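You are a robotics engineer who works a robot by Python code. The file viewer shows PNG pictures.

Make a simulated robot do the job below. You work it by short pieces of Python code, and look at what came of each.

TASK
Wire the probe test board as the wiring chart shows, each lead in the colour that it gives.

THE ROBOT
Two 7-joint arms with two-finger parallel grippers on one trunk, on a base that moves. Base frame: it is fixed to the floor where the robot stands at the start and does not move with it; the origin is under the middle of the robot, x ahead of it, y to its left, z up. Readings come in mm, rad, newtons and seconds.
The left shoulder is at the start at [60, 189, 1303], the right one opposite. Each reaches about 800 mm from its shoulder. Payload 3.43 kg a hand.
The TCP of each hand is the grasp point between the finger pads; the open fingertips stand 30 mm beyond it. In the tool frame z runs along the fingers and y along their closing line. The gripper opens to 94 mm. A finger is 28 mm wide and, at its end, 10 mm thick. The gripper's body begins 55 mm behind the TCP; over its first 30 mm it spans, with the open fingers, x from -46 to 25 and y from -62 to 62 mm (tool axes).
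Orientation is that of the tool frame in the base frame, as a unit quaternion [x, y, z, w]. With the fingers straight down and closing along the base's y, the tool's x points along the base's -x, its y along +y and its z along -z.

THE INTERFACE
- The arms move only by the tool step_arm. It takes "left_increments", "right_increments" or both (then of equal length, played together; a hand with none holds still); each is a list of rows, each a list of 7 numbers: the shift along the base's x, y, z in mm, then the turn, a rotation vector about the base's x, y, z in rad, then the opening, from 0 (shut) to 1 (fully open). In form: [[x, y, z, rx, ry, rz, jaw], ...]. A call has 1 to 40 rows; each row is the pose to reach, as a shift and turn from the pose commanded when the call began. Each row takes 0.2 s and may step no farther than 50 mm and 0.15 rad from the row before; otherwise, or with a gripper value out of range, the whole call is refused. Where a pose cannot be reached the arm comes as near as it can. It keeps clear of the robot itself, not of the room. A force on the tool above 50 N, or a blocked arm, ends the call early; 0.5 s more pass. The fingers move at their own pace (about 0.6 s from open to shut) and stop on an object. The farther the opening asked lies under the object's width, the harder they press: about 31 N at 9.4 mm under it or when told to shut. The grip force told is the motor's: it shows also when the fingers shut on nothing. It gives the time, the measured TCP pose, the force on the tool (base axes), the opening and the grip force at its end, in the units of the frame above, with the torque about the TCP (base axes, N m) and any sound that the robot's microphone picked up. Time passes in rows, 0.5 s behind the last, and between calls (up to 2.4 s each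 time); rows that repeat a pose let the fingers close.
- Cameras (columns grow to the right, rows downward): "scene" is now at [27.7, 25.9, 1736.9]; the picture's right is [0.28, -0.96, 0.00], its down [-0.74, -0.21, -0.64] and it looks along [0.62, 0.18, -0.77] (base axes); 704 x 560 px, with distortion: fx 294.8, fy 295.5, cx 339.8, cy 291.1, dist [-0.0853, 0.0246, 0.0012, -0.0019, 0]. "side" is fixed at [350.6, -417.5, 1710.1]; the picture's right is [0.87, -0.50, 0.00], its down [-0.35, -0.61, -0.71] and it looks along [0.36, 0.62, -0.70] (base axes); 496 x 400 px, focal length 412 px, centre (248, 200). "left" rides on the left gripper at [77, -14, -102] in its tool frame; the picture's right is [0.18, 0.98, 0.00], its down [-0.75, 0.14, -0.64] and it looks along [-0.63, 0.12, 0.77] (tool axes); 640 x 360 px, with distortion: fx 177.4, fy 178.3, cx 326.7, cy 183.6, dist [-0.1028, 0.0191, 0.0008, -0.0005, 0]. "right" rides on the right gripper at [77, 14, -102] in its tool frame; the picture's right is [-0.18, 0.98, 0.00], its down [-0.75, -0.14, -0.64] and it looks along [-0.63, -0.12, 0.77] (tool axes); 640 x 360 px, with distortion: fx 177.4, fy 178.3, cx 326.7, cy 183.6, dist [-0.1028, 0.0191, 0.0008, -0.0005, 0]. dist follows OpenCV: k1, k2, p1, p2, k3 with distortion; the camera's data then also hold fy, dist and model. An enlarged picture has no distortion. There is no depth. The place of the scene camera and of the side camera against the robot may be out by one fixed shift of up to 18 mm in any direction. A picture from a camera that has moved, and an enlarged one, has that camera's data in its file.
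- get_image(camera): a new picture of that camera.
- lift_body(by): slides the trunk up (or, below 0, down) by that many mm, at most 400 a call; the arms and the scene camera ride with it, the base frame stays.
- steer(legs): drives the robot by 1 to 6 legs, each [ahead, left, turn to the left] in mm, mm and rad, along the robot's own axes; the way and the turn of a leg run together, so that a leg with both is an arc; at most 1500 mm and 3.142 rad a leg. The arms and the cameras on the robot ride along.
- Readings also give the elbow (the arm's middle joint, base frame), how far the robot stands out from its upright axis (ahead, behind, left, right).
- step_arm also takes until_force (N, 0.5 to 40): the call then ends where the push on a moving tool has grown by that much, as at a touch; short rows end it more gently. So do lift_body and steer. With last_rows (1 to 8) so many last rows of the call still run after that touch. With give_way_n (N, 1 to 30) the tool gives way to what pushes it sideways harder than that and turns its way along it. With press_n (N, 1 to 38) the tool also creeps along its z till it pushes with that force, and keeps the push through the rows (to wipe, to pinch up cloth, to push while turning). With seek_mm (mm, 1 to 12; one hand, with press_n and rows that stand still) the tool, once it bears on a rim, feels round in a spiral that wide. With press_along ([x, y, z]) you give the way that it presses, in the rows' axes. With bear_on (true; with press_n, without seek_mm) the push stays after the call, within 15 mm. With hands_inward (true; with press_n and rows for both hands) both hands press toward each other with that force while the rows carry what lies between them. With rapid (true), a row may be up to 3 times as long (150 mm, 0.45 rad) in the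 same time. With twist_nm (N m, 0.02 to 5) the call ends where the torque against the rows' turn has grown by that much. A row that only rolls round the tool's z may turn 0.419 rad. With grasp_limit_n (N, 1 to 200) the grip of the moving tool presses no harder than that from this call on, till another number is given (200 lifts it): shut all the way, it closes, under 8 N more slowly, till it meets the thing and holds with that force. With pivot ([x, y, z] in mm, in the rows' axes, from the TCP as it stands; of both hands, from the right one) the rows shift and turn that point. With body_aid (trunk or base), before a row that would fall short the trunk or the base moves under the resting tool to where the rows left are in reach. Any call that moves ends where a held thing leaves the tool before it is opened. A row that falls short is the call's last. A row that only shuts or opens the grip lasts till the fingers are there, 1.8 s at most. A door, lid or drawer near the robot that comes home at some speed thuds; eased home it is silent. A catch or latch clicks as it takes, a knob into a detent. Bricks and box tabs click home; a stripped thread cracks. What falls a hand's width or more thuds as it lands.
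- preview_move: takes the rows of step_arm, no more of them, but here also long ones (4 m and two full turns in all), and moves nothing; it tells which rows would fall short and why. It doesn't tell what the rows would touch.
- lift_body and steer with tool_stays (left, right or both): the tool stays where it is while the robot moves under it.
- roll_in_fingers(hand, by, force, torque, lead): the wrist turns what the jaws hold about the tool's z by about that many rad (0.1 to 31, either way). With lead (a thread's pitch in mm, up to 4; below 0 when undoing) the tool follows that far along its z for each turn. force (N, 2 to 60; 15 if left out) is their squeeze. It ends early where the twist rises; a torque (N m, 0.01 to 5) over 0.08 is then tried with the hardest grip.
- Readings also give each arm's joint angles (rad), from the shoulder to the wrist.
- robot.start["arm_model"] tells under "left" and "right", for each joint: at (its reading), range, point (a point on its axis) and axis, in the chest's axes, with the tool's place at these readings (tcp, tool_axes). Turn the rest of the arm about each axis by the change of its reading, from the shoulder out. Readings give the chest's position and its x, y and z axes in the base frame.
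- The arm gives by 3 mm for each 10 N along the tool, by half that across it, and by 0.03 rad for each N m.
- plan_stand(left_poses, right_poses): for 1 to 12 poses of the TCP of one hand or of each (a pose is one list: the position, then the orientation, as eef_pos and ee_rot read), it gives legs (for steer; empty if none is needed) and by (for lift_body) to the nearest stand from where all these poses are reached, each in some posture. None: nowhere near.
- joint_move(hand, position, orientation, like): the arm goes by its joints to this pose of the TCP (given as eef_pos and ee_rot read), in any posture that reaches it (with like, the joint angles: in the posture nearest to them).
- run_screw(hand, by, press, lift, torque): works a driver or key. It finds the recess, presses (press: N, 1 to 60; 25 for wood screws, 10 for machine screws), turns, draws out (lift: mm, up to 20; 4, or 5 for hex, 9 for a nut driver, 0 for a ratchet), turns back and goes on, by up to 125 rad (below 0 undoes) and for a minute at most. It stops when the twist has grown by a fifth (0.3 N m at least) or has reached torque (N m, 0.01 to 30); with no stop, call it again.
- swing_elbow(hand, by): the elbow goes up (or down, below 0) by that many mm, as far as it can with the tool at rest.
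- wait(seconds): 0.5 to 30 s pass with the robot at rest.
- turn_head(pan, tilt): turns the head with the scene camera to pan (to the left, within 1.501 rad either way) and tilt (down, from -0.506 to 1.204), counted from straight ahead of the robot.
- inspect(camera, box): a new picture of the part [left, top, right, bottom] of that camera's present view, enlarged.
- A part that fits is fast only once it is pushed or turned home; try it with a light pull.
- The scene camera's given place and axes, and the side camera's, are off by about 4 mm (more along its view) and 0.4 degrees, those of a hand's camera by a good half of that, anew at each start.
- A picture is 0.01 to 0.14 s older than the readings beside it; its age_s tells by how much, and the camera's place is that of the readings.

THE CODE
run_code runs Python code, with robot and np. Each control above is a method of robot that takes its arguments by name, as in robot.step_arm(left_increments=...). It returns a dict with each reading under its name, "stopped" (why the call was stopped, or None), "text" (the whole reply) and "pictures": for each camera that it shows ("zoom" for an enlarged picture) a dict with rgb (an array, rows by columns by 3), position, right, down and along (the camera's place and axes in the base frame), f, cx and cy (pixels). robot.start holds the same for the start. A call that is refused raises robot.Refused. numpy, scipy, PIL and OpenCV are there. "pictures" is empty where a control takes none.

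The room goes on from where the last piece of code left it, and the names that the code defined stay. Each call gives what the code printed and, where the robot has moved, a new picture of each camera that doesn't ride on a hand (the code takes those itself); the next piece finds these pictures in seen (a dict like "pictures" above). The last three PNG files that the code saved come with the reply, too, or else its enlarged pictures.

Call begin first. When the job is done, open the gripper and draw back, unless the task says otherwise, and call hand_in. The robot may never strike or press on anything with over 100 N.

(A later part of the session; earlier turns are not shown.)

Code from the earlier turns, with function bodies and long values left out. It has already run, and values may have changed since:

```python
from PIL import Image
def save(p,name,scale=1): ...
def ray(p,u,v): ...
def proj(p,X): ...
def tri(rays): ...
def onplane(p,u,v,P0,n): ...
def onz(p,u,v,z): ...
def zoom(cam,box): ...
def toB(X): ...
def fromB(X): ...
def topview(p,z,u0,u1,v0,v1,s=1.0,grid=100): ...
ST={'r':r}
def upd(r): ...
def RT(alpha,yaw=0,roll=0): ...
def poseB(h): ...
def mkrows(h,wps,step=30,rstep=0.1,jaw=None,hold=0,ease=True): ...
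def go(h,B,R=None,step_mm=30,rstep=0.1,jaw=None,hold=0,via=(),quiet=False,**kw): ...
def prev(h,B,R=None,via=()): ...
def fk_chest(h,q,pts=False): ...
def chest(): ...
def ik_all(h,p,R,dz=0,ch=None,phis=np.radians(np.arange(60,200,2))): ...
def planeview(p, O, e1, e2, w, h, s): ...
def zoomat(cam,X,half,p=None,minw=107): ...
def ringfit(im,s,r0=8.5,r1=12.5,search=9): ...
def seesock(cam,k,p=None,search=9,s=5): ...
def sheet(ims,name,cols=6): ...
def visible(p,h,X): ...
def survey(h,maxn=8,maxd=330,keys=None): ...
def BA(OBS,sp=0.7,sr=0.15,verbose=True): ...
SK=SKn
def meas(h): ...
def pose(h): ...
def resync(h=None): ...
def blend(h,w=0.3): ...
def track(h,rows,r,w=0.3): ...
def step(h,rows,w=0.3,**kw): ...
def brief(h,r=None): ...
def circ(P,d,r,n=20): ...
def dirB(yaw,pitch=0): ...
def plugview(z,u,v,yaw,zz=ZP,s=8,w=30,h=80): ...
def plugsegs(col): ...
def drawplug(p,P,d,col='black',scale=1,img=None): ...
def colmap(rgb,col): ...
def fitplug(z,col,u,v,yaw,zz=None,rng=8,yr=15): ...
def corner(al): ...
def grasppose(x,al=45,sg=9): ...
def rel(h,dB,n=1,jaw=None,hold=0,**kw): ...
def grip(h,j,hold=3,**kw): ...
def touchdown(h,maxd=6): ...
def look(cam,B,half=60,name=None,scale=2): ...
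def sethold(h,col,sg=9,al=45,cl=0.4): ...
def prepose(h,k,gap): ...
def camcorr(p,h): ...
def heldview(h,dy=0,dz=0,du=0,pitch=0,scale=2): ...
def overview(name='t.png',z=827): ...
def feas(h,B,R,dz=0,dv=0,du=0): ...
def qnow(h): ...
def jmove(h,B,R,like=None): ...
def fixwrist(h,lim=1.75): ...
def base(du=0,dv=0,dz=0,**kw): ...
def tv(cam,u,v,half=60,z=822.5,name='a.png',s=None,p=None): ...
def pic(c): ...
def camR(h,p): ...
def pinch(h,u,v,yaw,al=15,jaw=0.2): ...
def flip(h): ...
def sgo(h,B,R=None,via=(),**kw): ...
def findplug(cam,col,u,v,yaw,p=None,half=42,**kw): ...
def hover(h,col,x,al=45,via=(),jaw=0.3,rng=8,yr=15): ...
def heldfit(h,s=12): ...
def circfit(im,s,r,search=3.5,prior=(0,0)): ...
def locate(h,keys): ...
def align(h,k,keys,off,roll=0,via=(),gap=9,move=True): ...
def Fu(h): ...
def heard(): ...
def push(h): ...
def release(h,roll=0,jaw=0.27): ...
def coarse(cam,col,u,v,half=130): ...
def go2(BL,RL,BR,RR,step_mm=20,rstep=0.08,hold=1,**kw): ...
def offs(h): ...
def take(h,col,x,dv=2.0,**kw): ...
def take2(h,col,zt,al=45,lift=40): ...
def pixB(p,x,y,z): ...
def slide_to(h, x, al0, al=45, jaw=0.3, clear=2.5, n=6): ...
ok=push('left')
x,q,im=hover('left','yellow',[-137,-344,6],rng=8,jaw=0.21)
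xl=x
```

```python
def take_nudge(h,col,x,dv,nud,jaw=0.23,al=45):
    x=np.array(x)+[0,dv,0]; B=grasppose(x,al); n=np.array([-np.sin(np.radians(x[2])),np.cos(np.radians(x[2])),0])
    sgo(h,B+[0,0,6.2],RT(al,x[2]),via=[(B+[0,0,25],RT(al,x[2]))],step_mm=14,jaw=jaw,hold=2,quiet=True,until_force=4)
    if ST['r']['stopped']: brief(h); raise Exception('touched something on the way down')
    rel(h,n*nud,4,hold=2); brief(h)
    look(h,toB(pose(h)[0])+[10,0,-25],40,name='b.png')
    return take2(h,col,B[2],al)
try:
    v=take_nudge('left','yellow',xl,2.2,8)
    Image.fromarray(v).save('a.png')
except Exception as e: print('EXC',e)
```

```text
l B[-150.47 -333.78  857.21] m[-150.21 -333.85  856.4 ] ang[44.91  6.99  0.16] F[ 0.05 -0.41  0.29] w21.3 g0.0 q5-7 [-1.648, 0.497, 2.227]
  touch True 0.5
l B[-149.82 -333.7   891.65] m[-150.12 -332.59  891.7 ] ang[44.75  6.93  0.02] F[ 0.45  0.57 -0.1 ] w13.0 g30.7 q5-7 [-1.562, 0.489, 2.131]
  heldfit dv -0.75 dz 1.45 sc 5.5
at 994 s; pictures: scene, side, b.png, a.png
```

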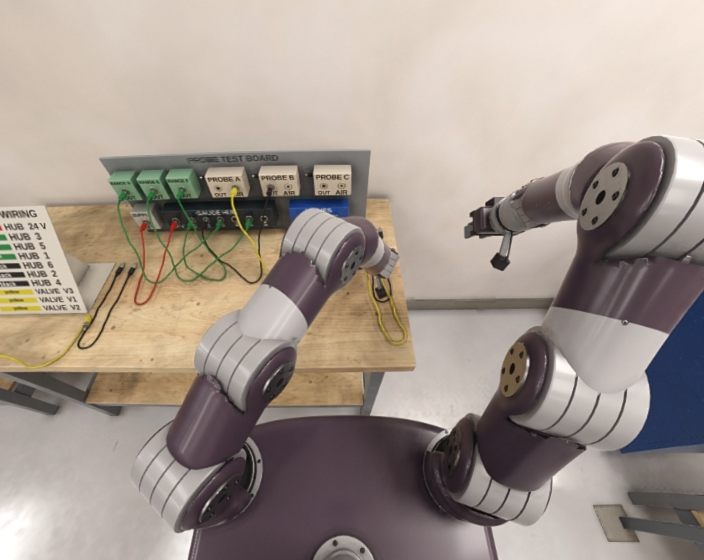

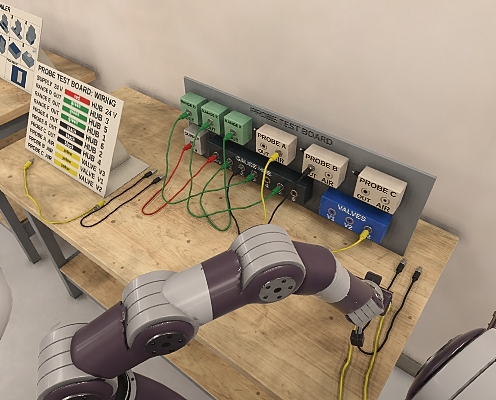

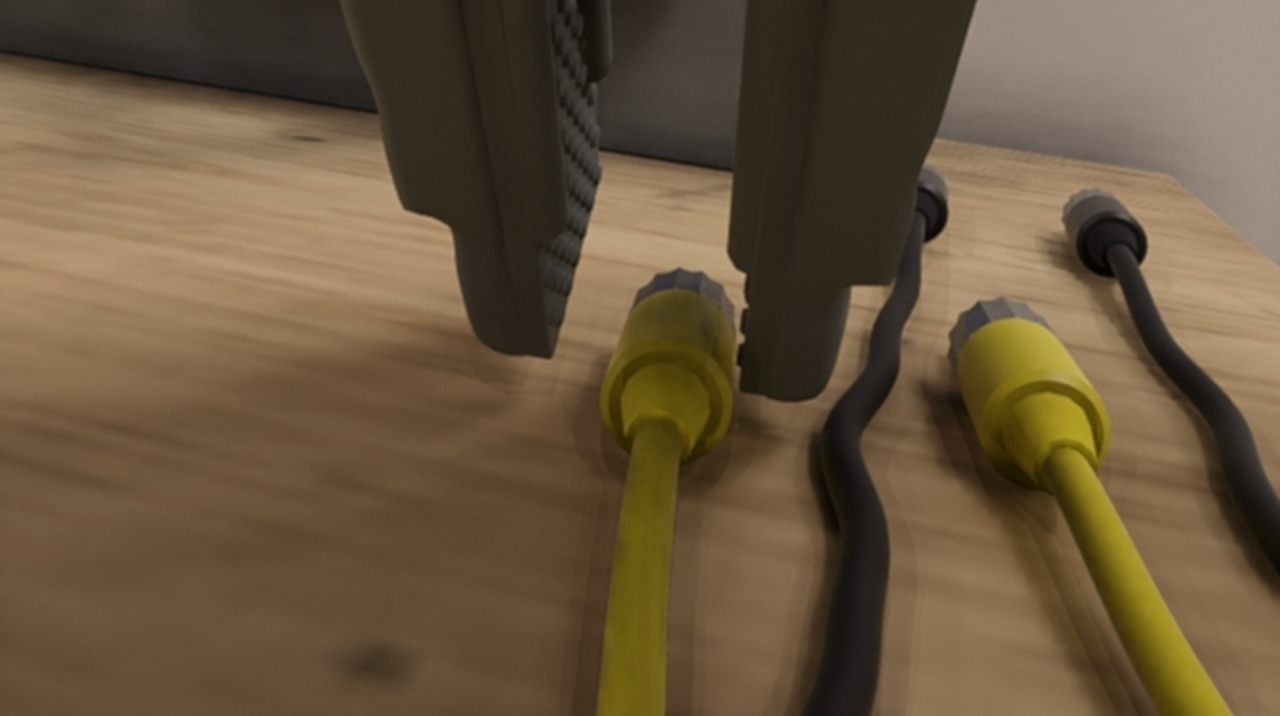

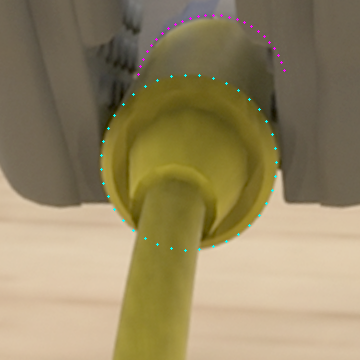

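```python
sgo('left',[-170,-165,925],RT(45,3),step_mm=15,hold=3)
robot.wait(seconds=2)
tv('scene',-190,-340,150,z=825,name='a.png')
c=coarse('scene','yellow',-120,-370,half=80)
```

```text
l B[-170.05 -164.74  925.03] m[-170.17 -164.13  925.1 ] ang[45.01  3.02  0.08] F[-0.08  0.27 -0.29] w13.0 g31.3 q5-7 [-2.515, 0.382, 2.77]
  coarse [-116.32 -387.5     0.  ] 0.74
at 1000 s; pictures: scene, side, a.png
```

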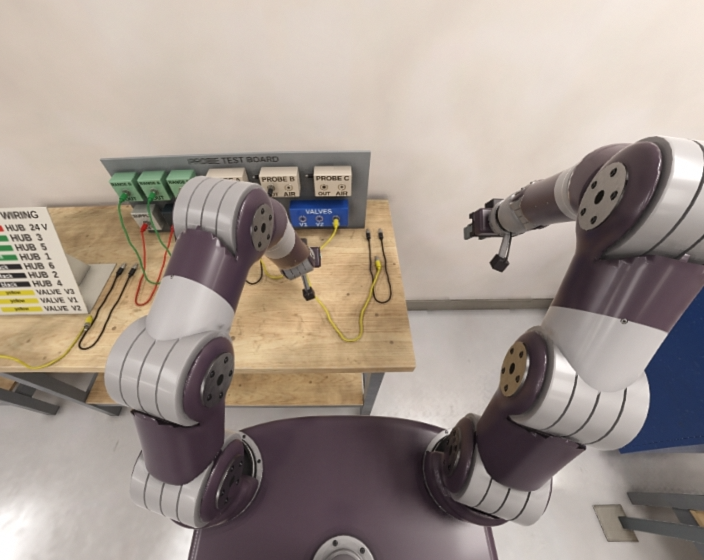

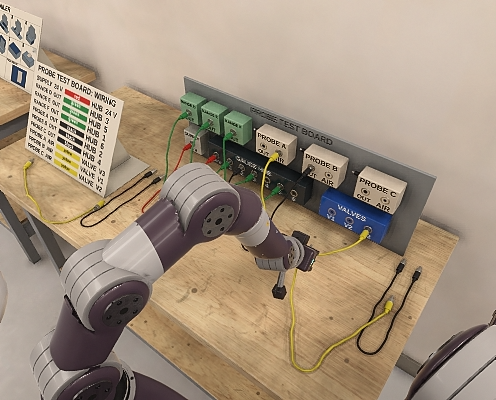

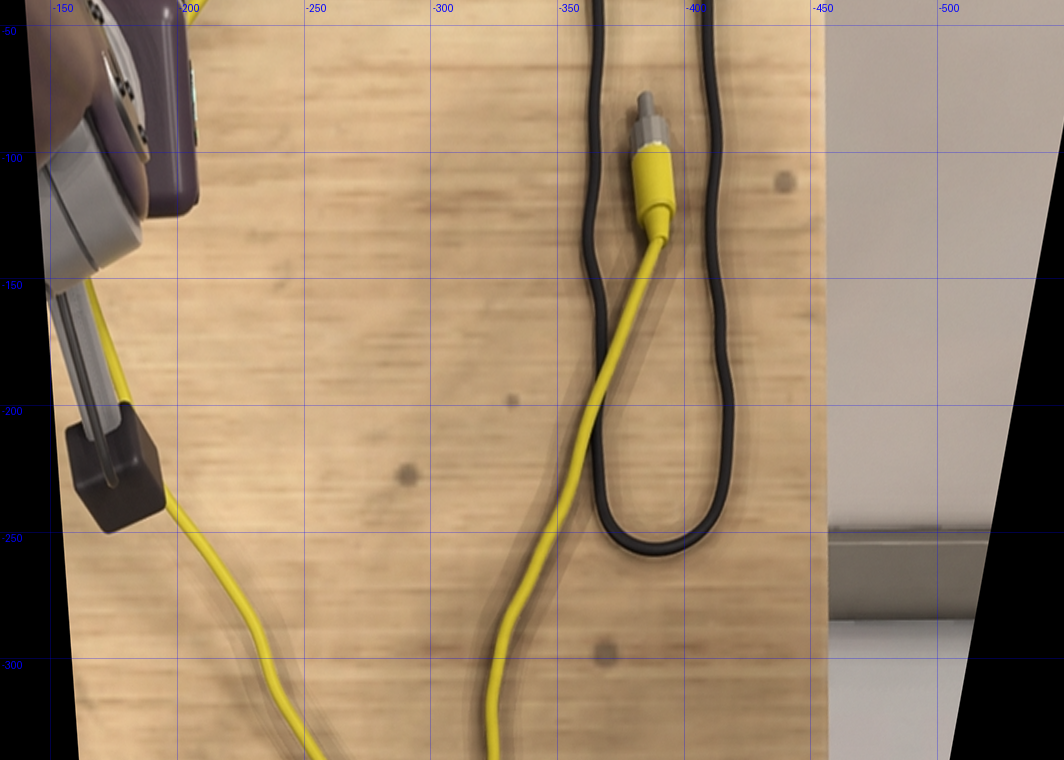

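```python
x,q,im=hover('right','yellow',[-118,-385,3],via=[([-200,-420,1000],RT(38,0))],rng=8,jaw=0.21)
xr=x
Image.fromarray(im).resize((1280,716)).save('a.png')
tv('right',-120,-385,50,name='b.png')
```

```text
r B[-126.83 -385.52  911.33] m[-126.88 -385.65  912.3 ] ang[45.01  3.   -0.06] F[0.5  0.71 0.01] w20.4 g0.1 q5-7 [0.527, -0.133, -0.463]
  find right yellow [-117.15 -383.35    4.4 ] 0.93
at 1003 s; pictures: scene, side, a.png, b.png
```

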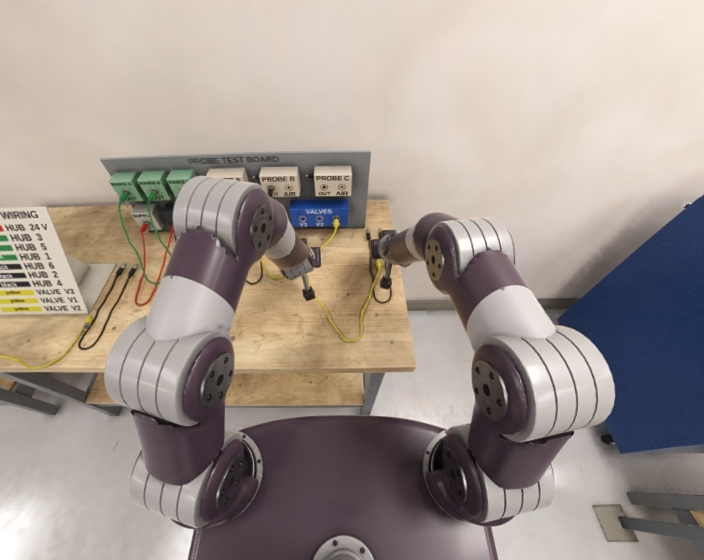

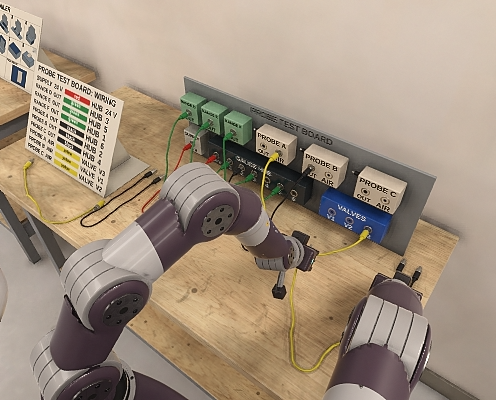

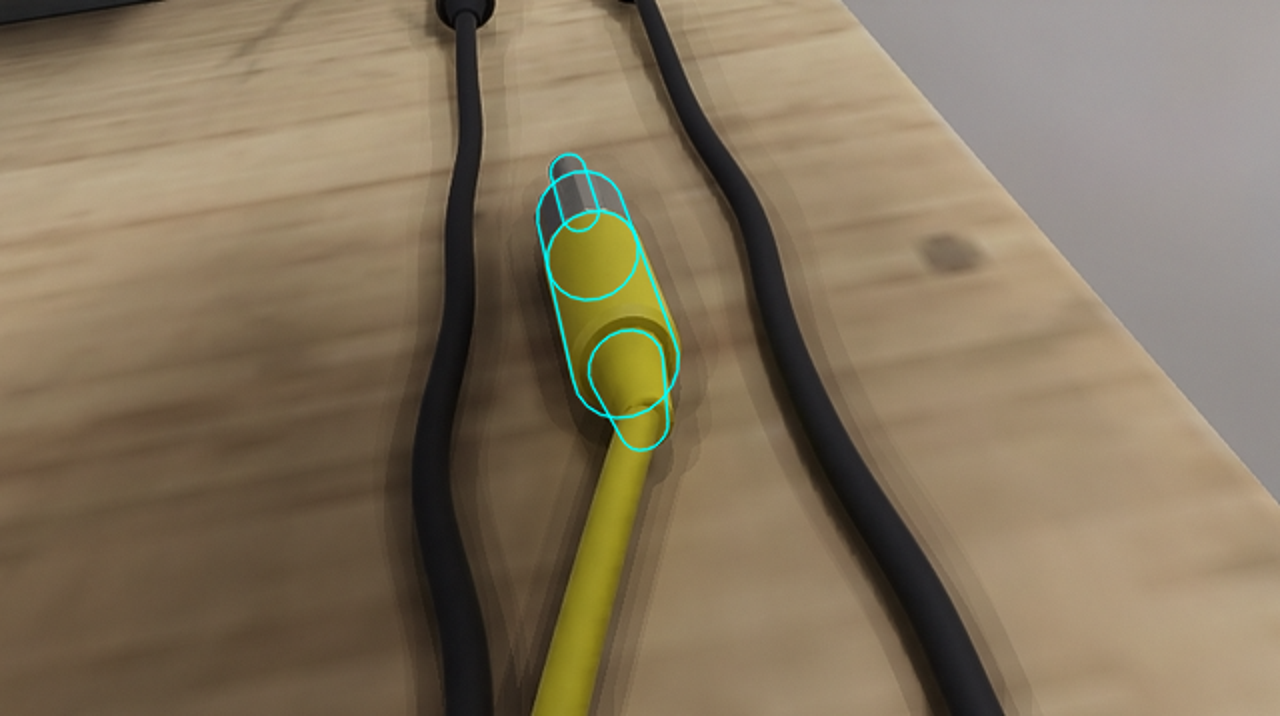

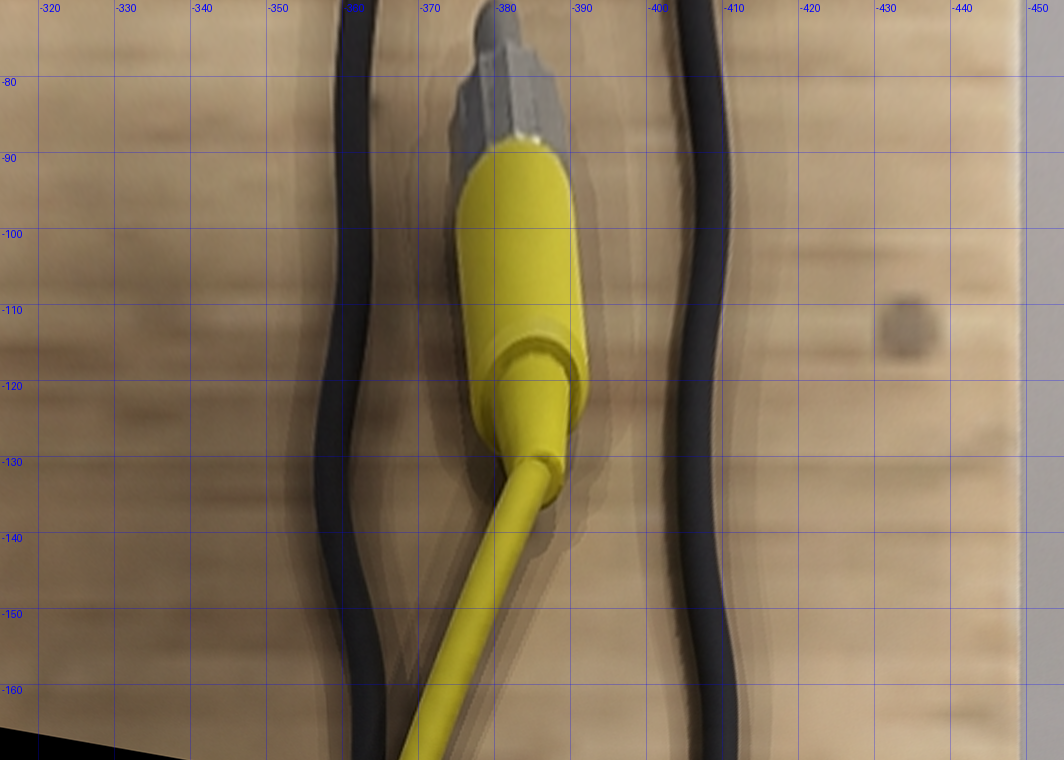

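```python
v=take('right','yellow',xr,dv=2.2,jaw=0.21)
sgo('right',[-160,-400,1010],RT(45,0),step_mm=20,hold=1)
v2=heldfit('left')[1]
print(prev('left',[-25,-204,928],RT(45),[([-88,-204,938],RT(45))])[:300])
ims=align('left','V2',['V1','V3','H6'],offs('left'))
sheet(list(ims)+[v,v2],'a.png',cols=5)
look('left',SK['V2']+[-20,0,0],60,name='b.png')
```

```text
touch True 2.5
r B[-131.15 -382.46  893.42] m[-131.69 -382.35  893.5 ] ang[44.81  4.29  0.32] F[0.06 0.41 0.4 ] w13.7 g31.2 q5-7 [0.347, -0.134, -0.291]
  heldfit dv -2.30 dz -1.20 sc 5.4
r B[-160.42 -400.13 1010.09] m[-161.39 -400.45 1010.3 ] ang[45.04  0.1  -0.  ] F[ 0.17  0.15 -1.1 ] w13.7 g30.9 q5-7 [0.791, -0.129, -0.696]
  heldfit dv -0.90 dz 1.45 sc 5.6
every row is in reach
l B[ -52.28 -203.17  927.73] m[ -51.95 -203.56  927.4 ] ang[45.02  0.   -0.03] F[ 0.12  0.37 -0.23] w13.0 g30.9 q5-7 [-1.543, 0.18, 1.726]
  locate [ -53.93 -206.12  926.89] est [ -52.28 -203.17  927.73] {'V1': 0.04, 'V3': 0.29, 'H6': 0.26}
  err [1.53 3.21 1.  ] ang [ 0.13 -0.02  0.06]
  locate [ -54.3  -202.67  927.26] est [ -52.25 -199.88  928.21] {'V1': 0.03, 'V3': 0.24, 'H6': 0.16}
  err [ 1.91 -0.24  0.67] ang [ 0.1  -0.06  0.08]
  locate [ -54.9  -203.02  928.29] est [ -53.03 -200.04  928.98] {'V1': 0.03, 'V3': 0.07, 'H6': 0.05}
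  err [ 2.49  0.16 -0.41] ang [ 0.03 -0.01  0.16]
at 1018 s; pictures: scene, side, a.png, b.png
```

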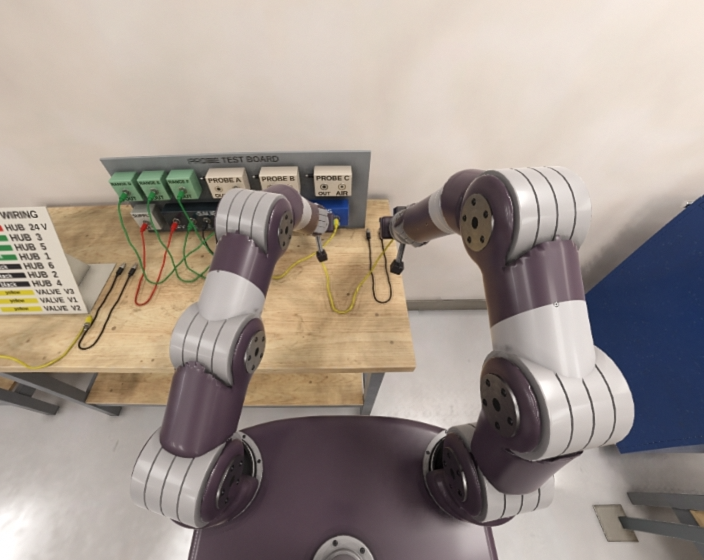

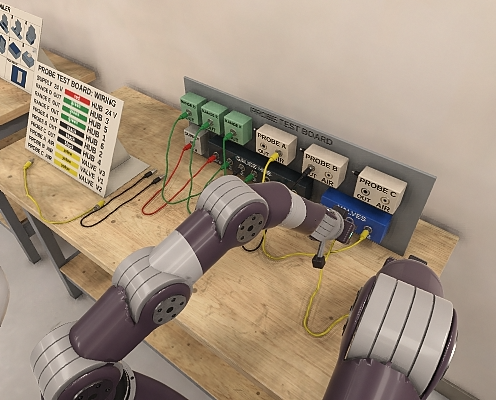

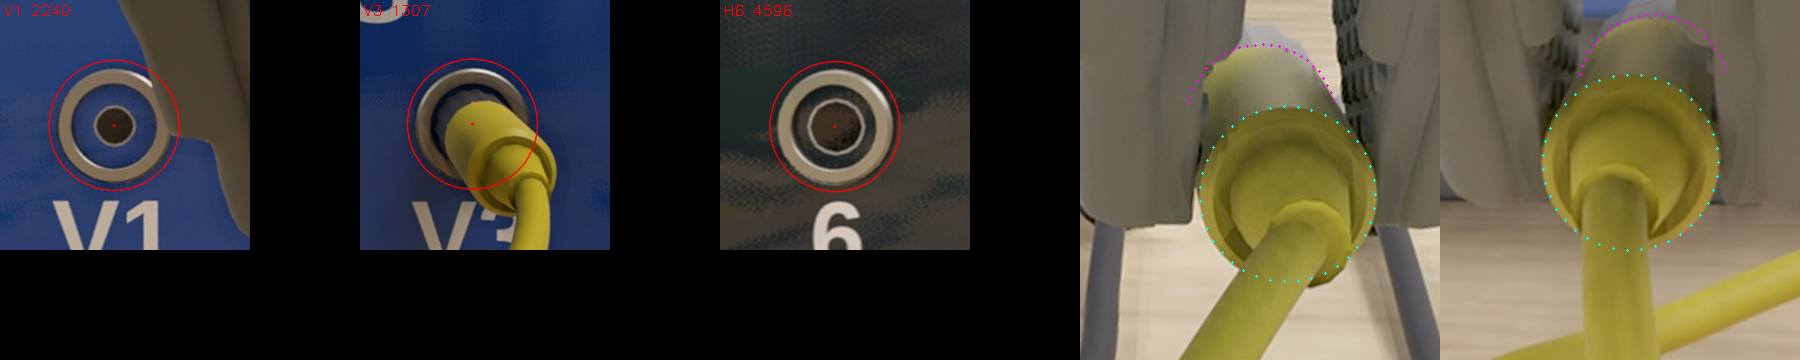

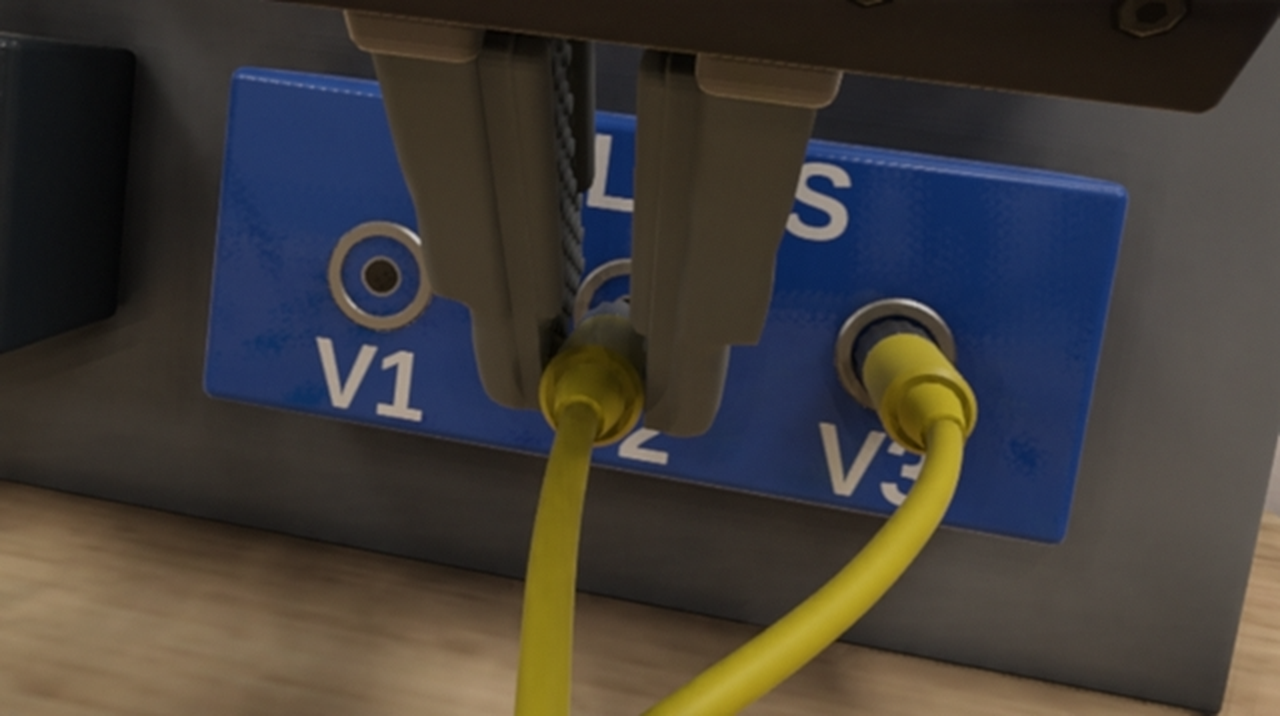

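```python
ok=push('left'); print(ok)
if ok:
    release('left')
    sgo('left',[-200,-60,1060],RT(35,0))
    tv('scene',-170,-280,170,z=825,name='a.png')
```

```text
in 1.5 [-0.1   0.42 -0.52] []
  in 3.5 [-2.44 -0.72 -0.27] []
  in 6.0 [-4.56 -1.28  0.42] []
  in 8.5 [-4.75 -1.25  0.22] []
  in 11.0 [-7.48 -0.78  0.95] []
  in 13.5 [-11.35   0.3    1.42] []
  in 16.0 [-8.43 -0.77  0.1 ] ['heard: snap']
  ! left off by [-5.46 -0.42  0.74] [-0.    0.5  -0.16]
  in 18.5 [-12.79  -1.13   0.72] []
  ! left off by [ 5.38  0.08 -0.3 ] [-0.07 -0.35 -0.  ]
  relaxed [-1.95 -1.56 -0.34]
  pull [ 3.31 -1.61 -0.49] []
  locate [ -30.06 -203.    928.1 ] est [ -29.27 -200.31  929.1 ] {'V1': 0.01, 'V3': 0.32, 'H6': 0.28}
  seated offset [-1.08 -0.8   0.87] heldfit [ 0.   -0.9   1.45] snap True
True
l B[-103.05 -200.16 1000.22] m[-102.88 -199.74  999.9 ] ang[44.98 -0.11 -0.16] F[-0.93 -0.16 -0.5 ] w25.1 g0.1 q5-7 [-1.553, 0.194, 1.752]
l B[-200.24  -59.62 1060.12] m[-200.81  -58.73 1060.4 ] ang[35.07 -0.01 -0.  ] F[-0.87 -1.05 -0.7 ] w25.1 g0.0 q5-7 [0.115, 0.199, -0.148]
at 1039 s; pictures: scene, side, a.png
```

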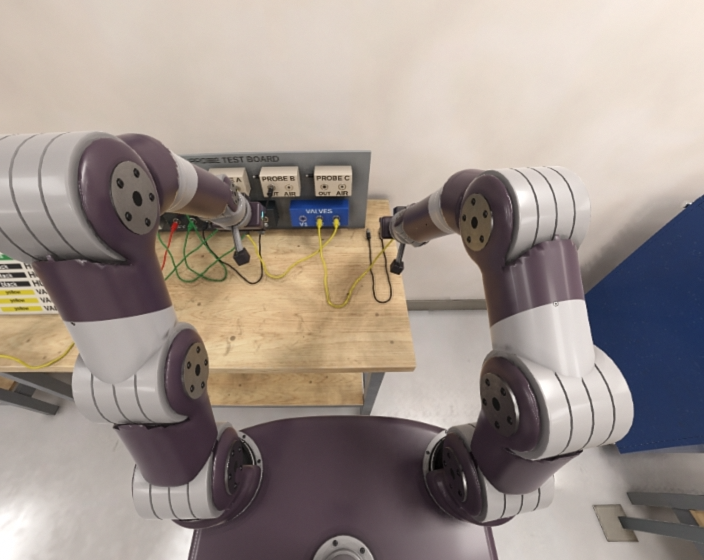

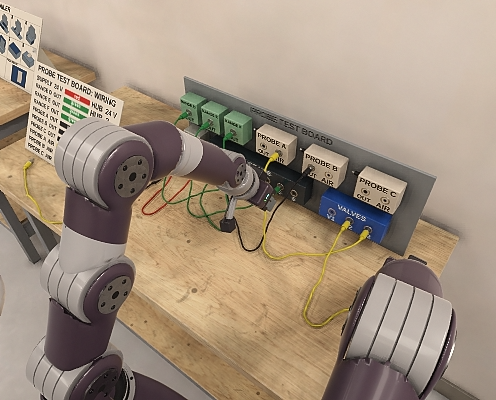

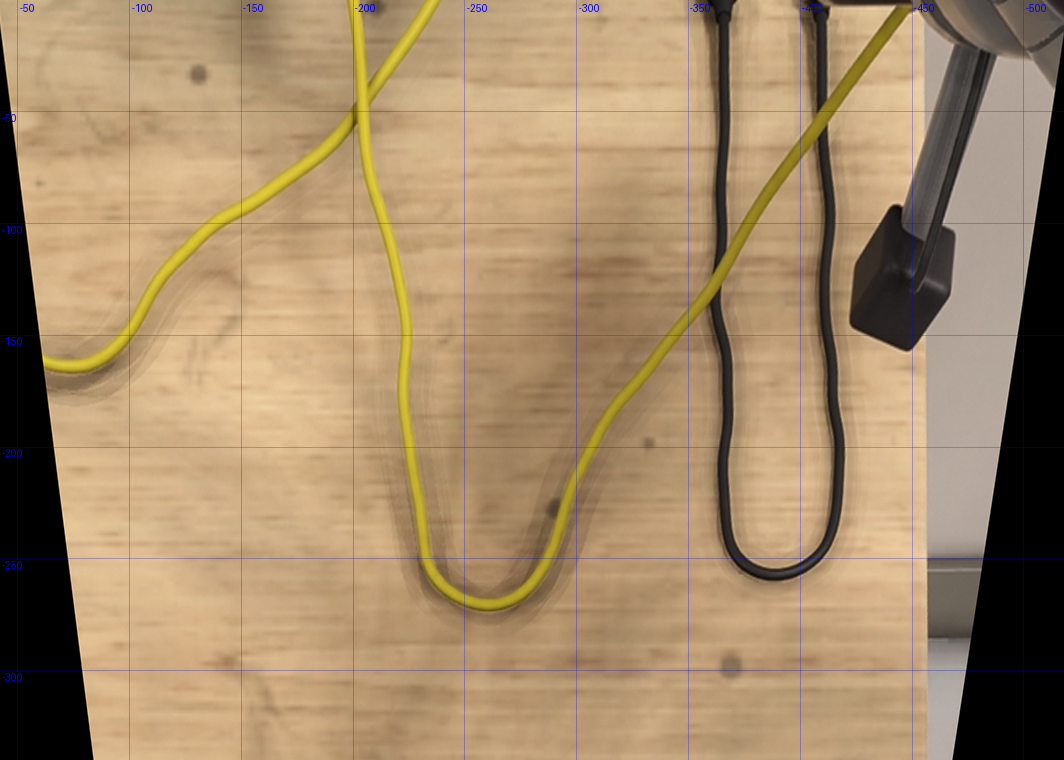

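```python
sgo('right',[-100,-305,858],RT(45,0),via=[([-110,-310,900],RT(45,0))],step_mm=20,hold=1)
r=touchdown('right',9); print(bool(r['stopped']),toB(pose('right')[0]))
rel('right',[0,0,0.3]); grip('right',0.2,3)
v=take2('right','yellow',grasppose([0,0,0])[2])
Image.fromarray(v).resize((720,720)).save('a.png')
```

```text
r B[-100.09 -305.06  858.18] m[-100.31 -305.19  858.6 ] ang[45.07  0.12 -0.02] F[-0.39  0.38  0.3 ] w13.2 g30.6 q5-7 [0.911, -0.288, -0.665]
True [ -99.73 -304.92  851.9 ]
  touch True 1.3
r B[ -99.94 -304.26  892.21] m[-100.05 -303.78  891.7 ] ang[45.   -0.02 -0.23] F[ 0.31  0.74 -0.3 ] w13.4 g30.9 q5-7 [1.054, -0.267, -0.806]
  heldfit dv -1.85 dz 0.90 sc 5.0
at 1050 s; pictures: scene, side, a.png
```

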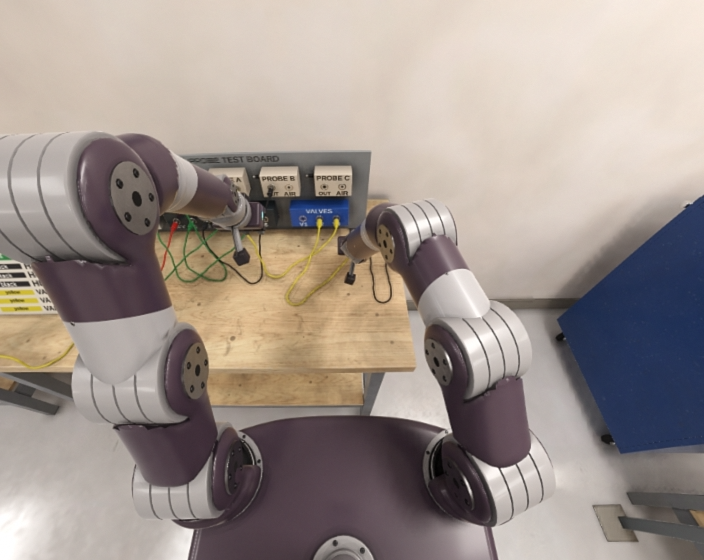

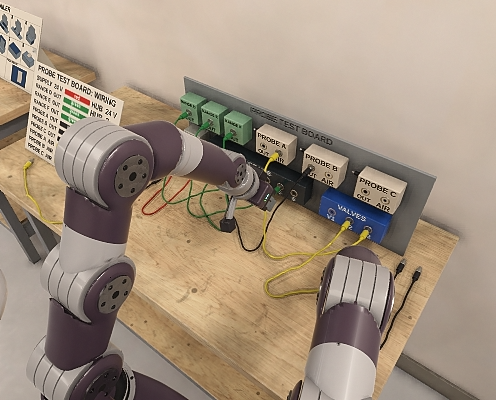

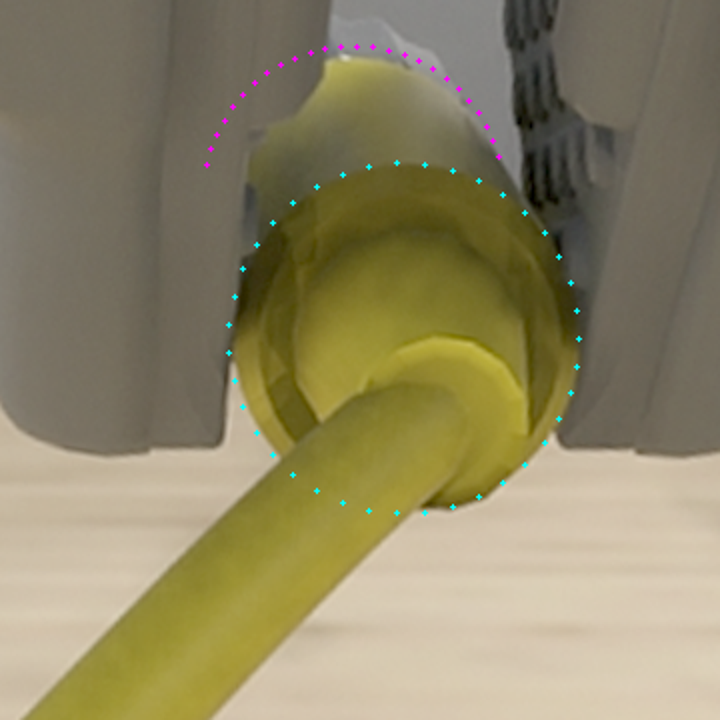

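```python
sgo('right',[-130,-285,1040],RT(45,0),via=[([-135,-305,930],RT(45,0))],step_mm=20,hold=2)
v=heldfit('right')[1]
ims=align('right','Ca',['Co','Ba','Bo'],offs('right')+[0,0,-0.35])
sheet(list(ims)+[v],'a.png',cols=5)
look('right',SK['Ca']+[-20,0,0],60,name='b.png')
brief('right'); print(prev('right',toB(pose('right')[0])+[30,0,0],RT(45))[:200])
```

```text
r B[-130.02 -284.72 1039.85] m[-130.08 -284.06 1039.5 ] ang[44.97 -0.02 -0.09] F[-0.49  0.06  0.18] w13.2 g30.6 q5-7 [1.923, -0.295, -1.658]
  heldfit dv -1.85 dz 0.75 sc 5.6
r B[ -53.34 -272.75 1043.98] m[ -53.17 -273.   1043.7 ] ang[45.11 -0.03  0.04] F[-0.1   0.04 -0.52] w13.2 g31.4 q5-7 [2.454, -0.394, -2.238]
  locate [ -53.2  -274.58 1044.09] est [ -53.34 -272.75 1043.98] {'Co': 0.09, 'Ba': 0.06, 'Bo': 0.06}
  err [-0.35  1.87 -0.27] ang [-0.16  0.33  0.  ]
  locate [ -52.8  -273.01 1043.74] est [ -53.22 -271.19 1043.77] {'Co': 0.12, 'Ba': 0.07, 'Bo': 0.14}
  err [-0.75  0.27  0.07] ang [-0.21  0.35  0.  ]
r B[ -53.22 -271.19 1043.77] m[ -52.93 -271.91 1043.9 ] ang[45.19 -0.06  0.07] F[-0.2   0.01 -0.26] w13.2 g31.2 q5-7 [2.456, -0.4, -2.238]
every row is in reach
at 1055 s; pictures: scene, side, a.png, b.png
```

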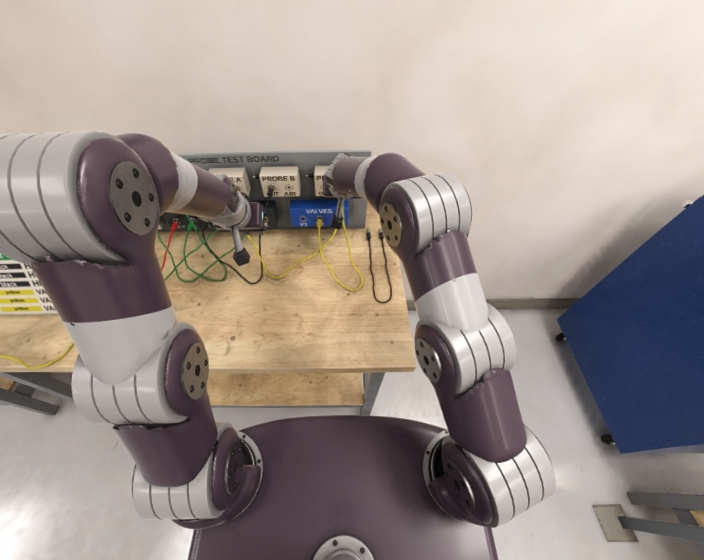

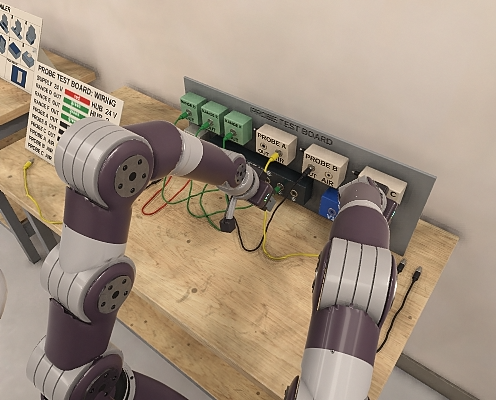

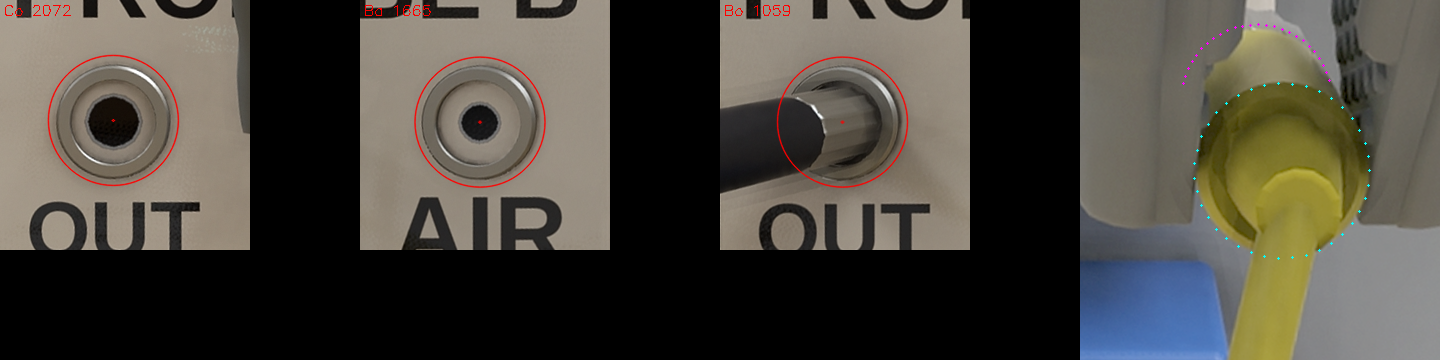

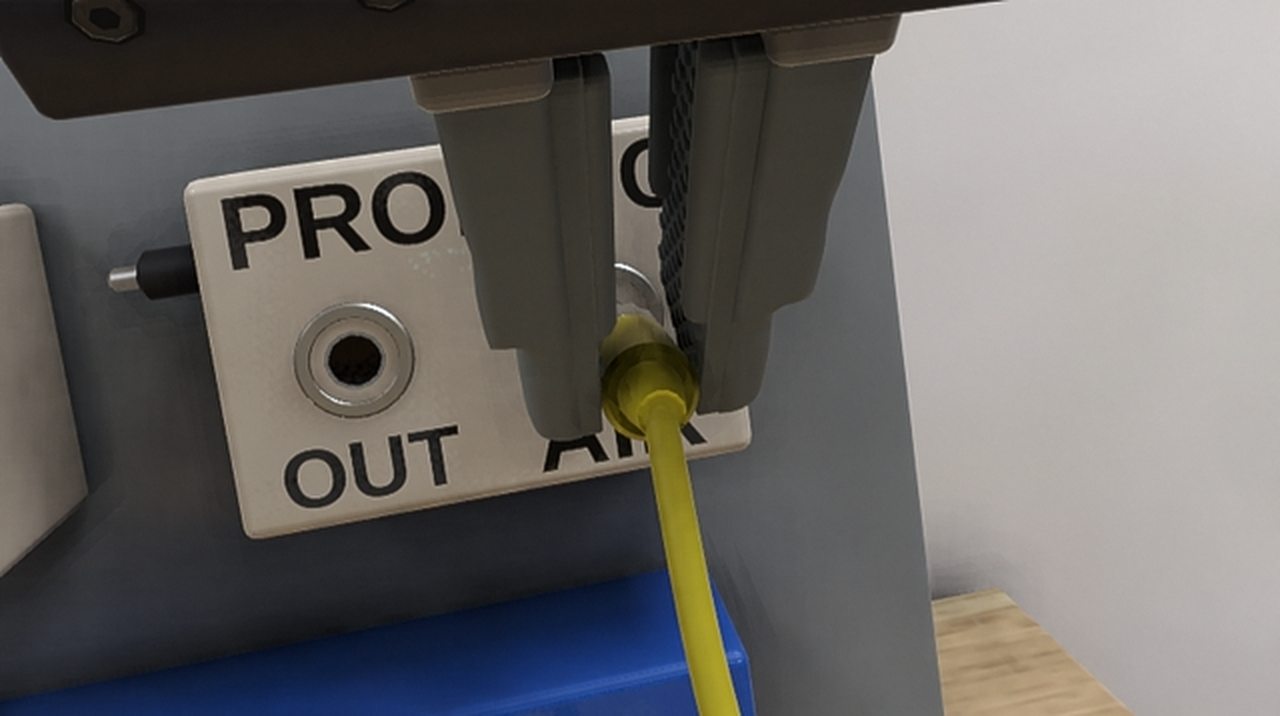

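```python
ok=push('right'); print(ok)
if ok:
    release('right')
    sgo('right',[-190,-275,1100],RT(45,0)); flip('right')
    sgo('right',[-220,-450,1080],RT(35,0))
    look('scene',[-60,-180,930],260,name='a.png')
    tv('scene',-120,-300,200,z=825,name='b.png')
```

```text
in 1.5 [-1.46  1.3   0.02] []
  in 3.5 [-3.98  0.92  0.23] []
  in 6.0 [-3.18  1.29 -0.02] []
  in 8.5 [-6.83  1.13  0.36] []
  in 11.0 [-9.48  1.05  0.75] []
  in 13.5 [-9.25  1.3   1.72] []
  in 16.0 [-10.99   1.53   1.57] ['heard: snap']
  ! right off by [-6.18  0.93  1.03] [0.15 0.69 0.15]
  in 18.5 [-15.44   0.6    1.86] []
  ! right off by [ 6.53  0.08 -0.5 ] [-0.08 -0.61 -0.11]
  relaxed [-1.44  1.62 -0.06]
  pull [4.24 1.01 0.25] []
  locate [ -32.41 -272.1  1044.22] est [ -32.92 -270.14 1044.2 ] {'Co': 0.07, 'Ba': 0.1, 'Bo': 0.1}
  seated offset [ 1.04 -2.58  0.05] heldfit [ 0.   -1.85  0.75] snap True
True
r B[-107.13 -270.79 1114.55] m[-106.88 -270.95 1114.  ] ang[45.32  0.15  0.13] F[0.94 0.69 0.4 ] w24.9 g0.0 q5-7 [2.48, -0.456, -2.248]
r B[-190.54 -275.46 1100.15] m[-191.81 -276.52 1100.5 ] ang[45.08  0.    0.03] F[-0.93  1.14  0.1 ] w24.9 g0.0 q5-7 [2.059, -0.368, -1.749]
r B[-190.82 -275.85 1100.25] m[-191.48 -276.77 1100.5 ] ang[45.03 -0.02  0.04] F[-0.22 -0.02  0.3 ] w24.9 g0.1 q5-7 [-1.075, 0.368, 1.386]
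r B[-219.85 -449.99 1080.15] m[-219.51 -449.95 1080.5 ] ang[35.01  0.03  0.03] F[ 0.48 -0.41 -0.9 ] w24.9 g0.1 q5-7 [0.003, 0.237, 0.002]
at 1080 s; pictures: scene, side, a.png, b.png
```

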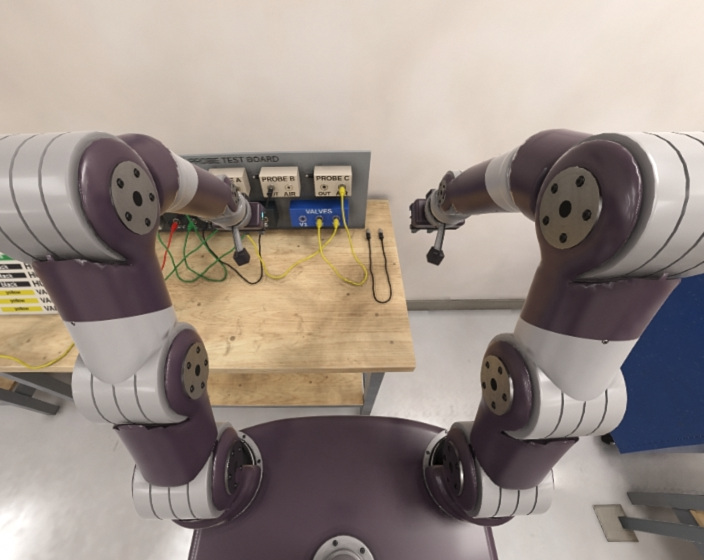

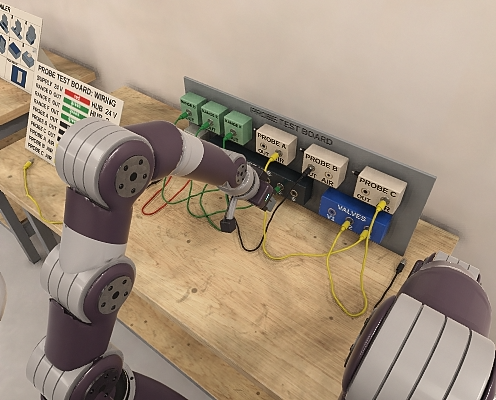

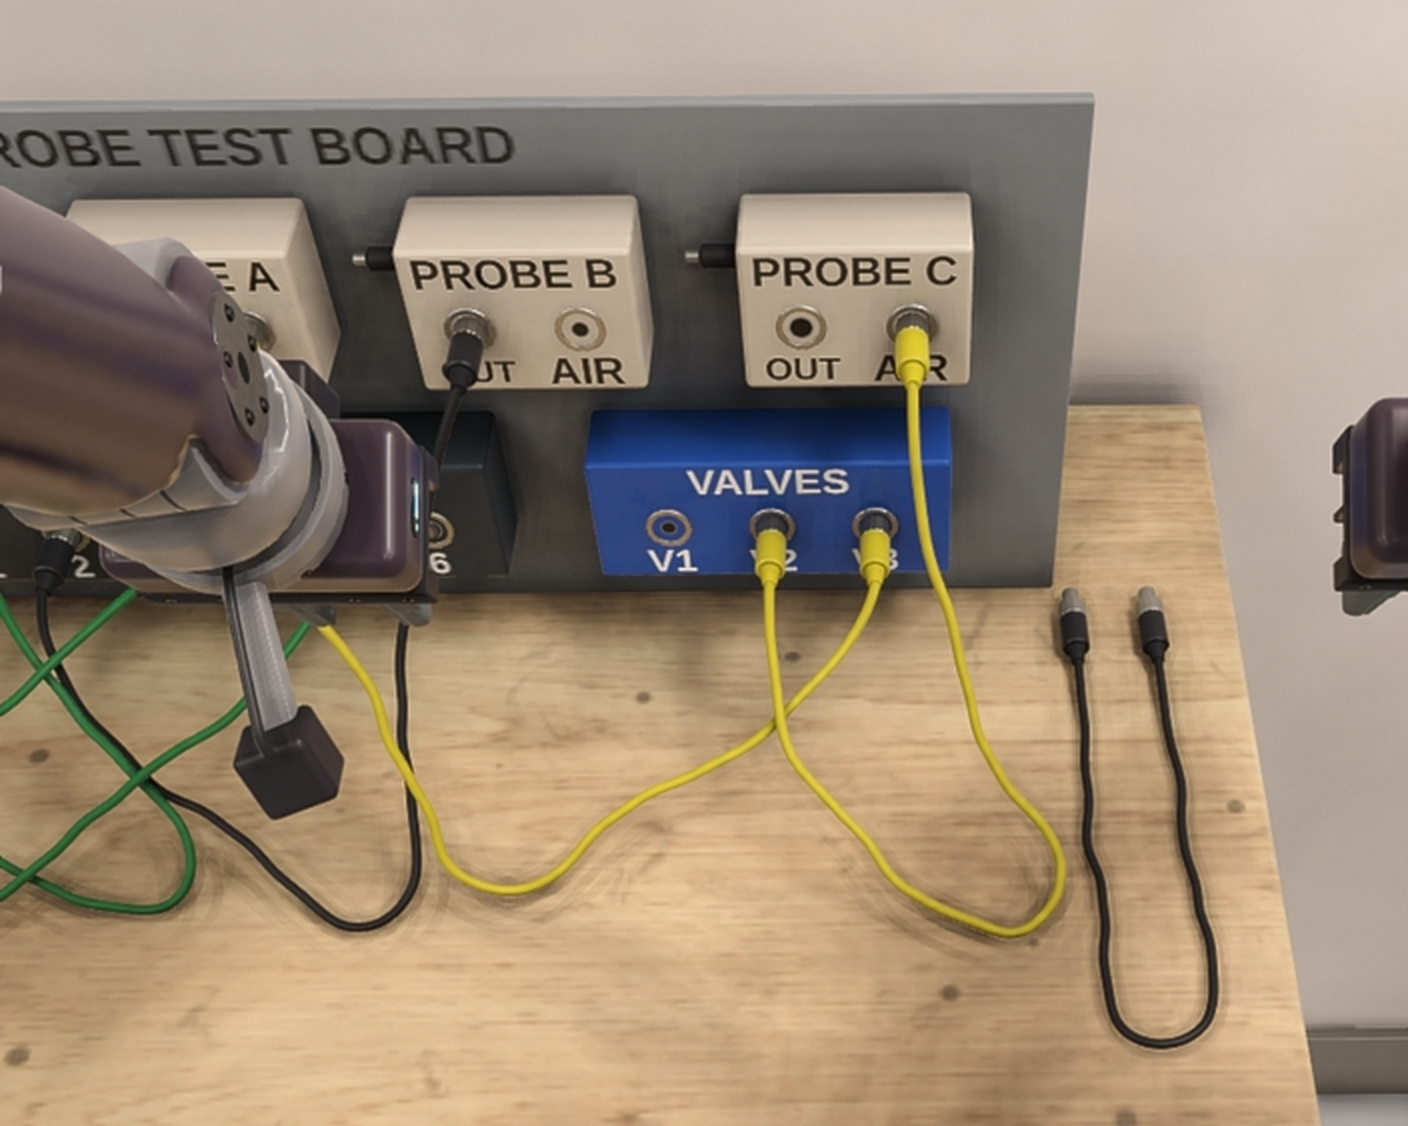

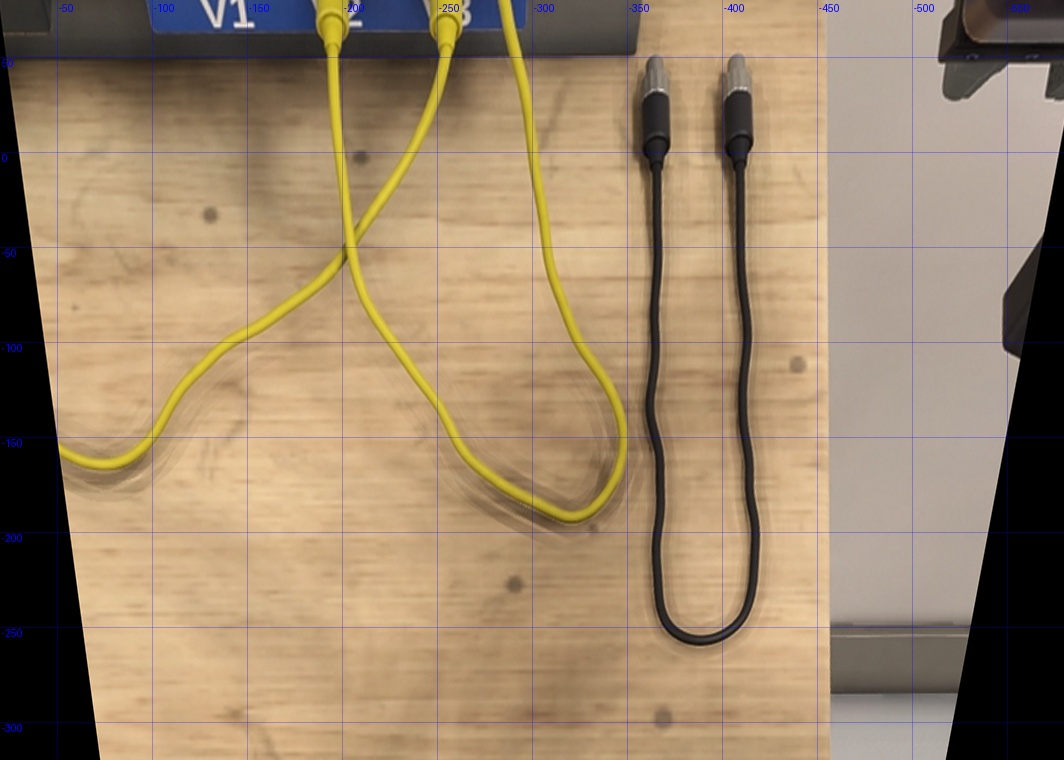

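```python
go2([-360,-70,1100],RT(20,0),[-360,-450,1100],RT(20,0))
base(dv=700)
def ov2(u,v,half,name='t.png',z=825): return tv('scene',u,v,half,z=z,name=name)
ov2(-280,560,230,'a.png')
```

```text
l B[-360.14  -70.35 1100.15] m[-360.47  -71.17 1100.5 ] ang[20.04 -0.03  0.11] F[-0.32  0.02 -0.3 ] w25.1 g0.1 q5-7 [-0.002, 0.59, -0.016]
r B[-360.04 -449.89 1099.64] m[-360.12 -449.62 1098.8 ] ang[19.97  0.04 -0.07] F[-0.47  0.95  0.5 ] w24.9 g0.1 q5-7 [-0.01, 0.59, 0.017]
steer None
base [-746.38  439.26 1103.6 ] 0.398
l B[-362.88  636.73 1099.9 ] m[-362.88  636.73 1099.9 ] ang[20.18  0.26  0.4 ] F[ 0.02 -0.08  0.17] w25.1 g0.1 q5-7 [-0.002, 0.59, -0.016]
r B[-360.37  256.2  1100.1 ] m[-360.37  256.2  1100.1 ] ang[20.2   0.65 -0.15] F[-0.16 -0.13  0.02] w24.9 g0.1 q5-7 [-0.01, 0.59, 0.017]
at 1088 s; pictures: scene, side, a.png
```

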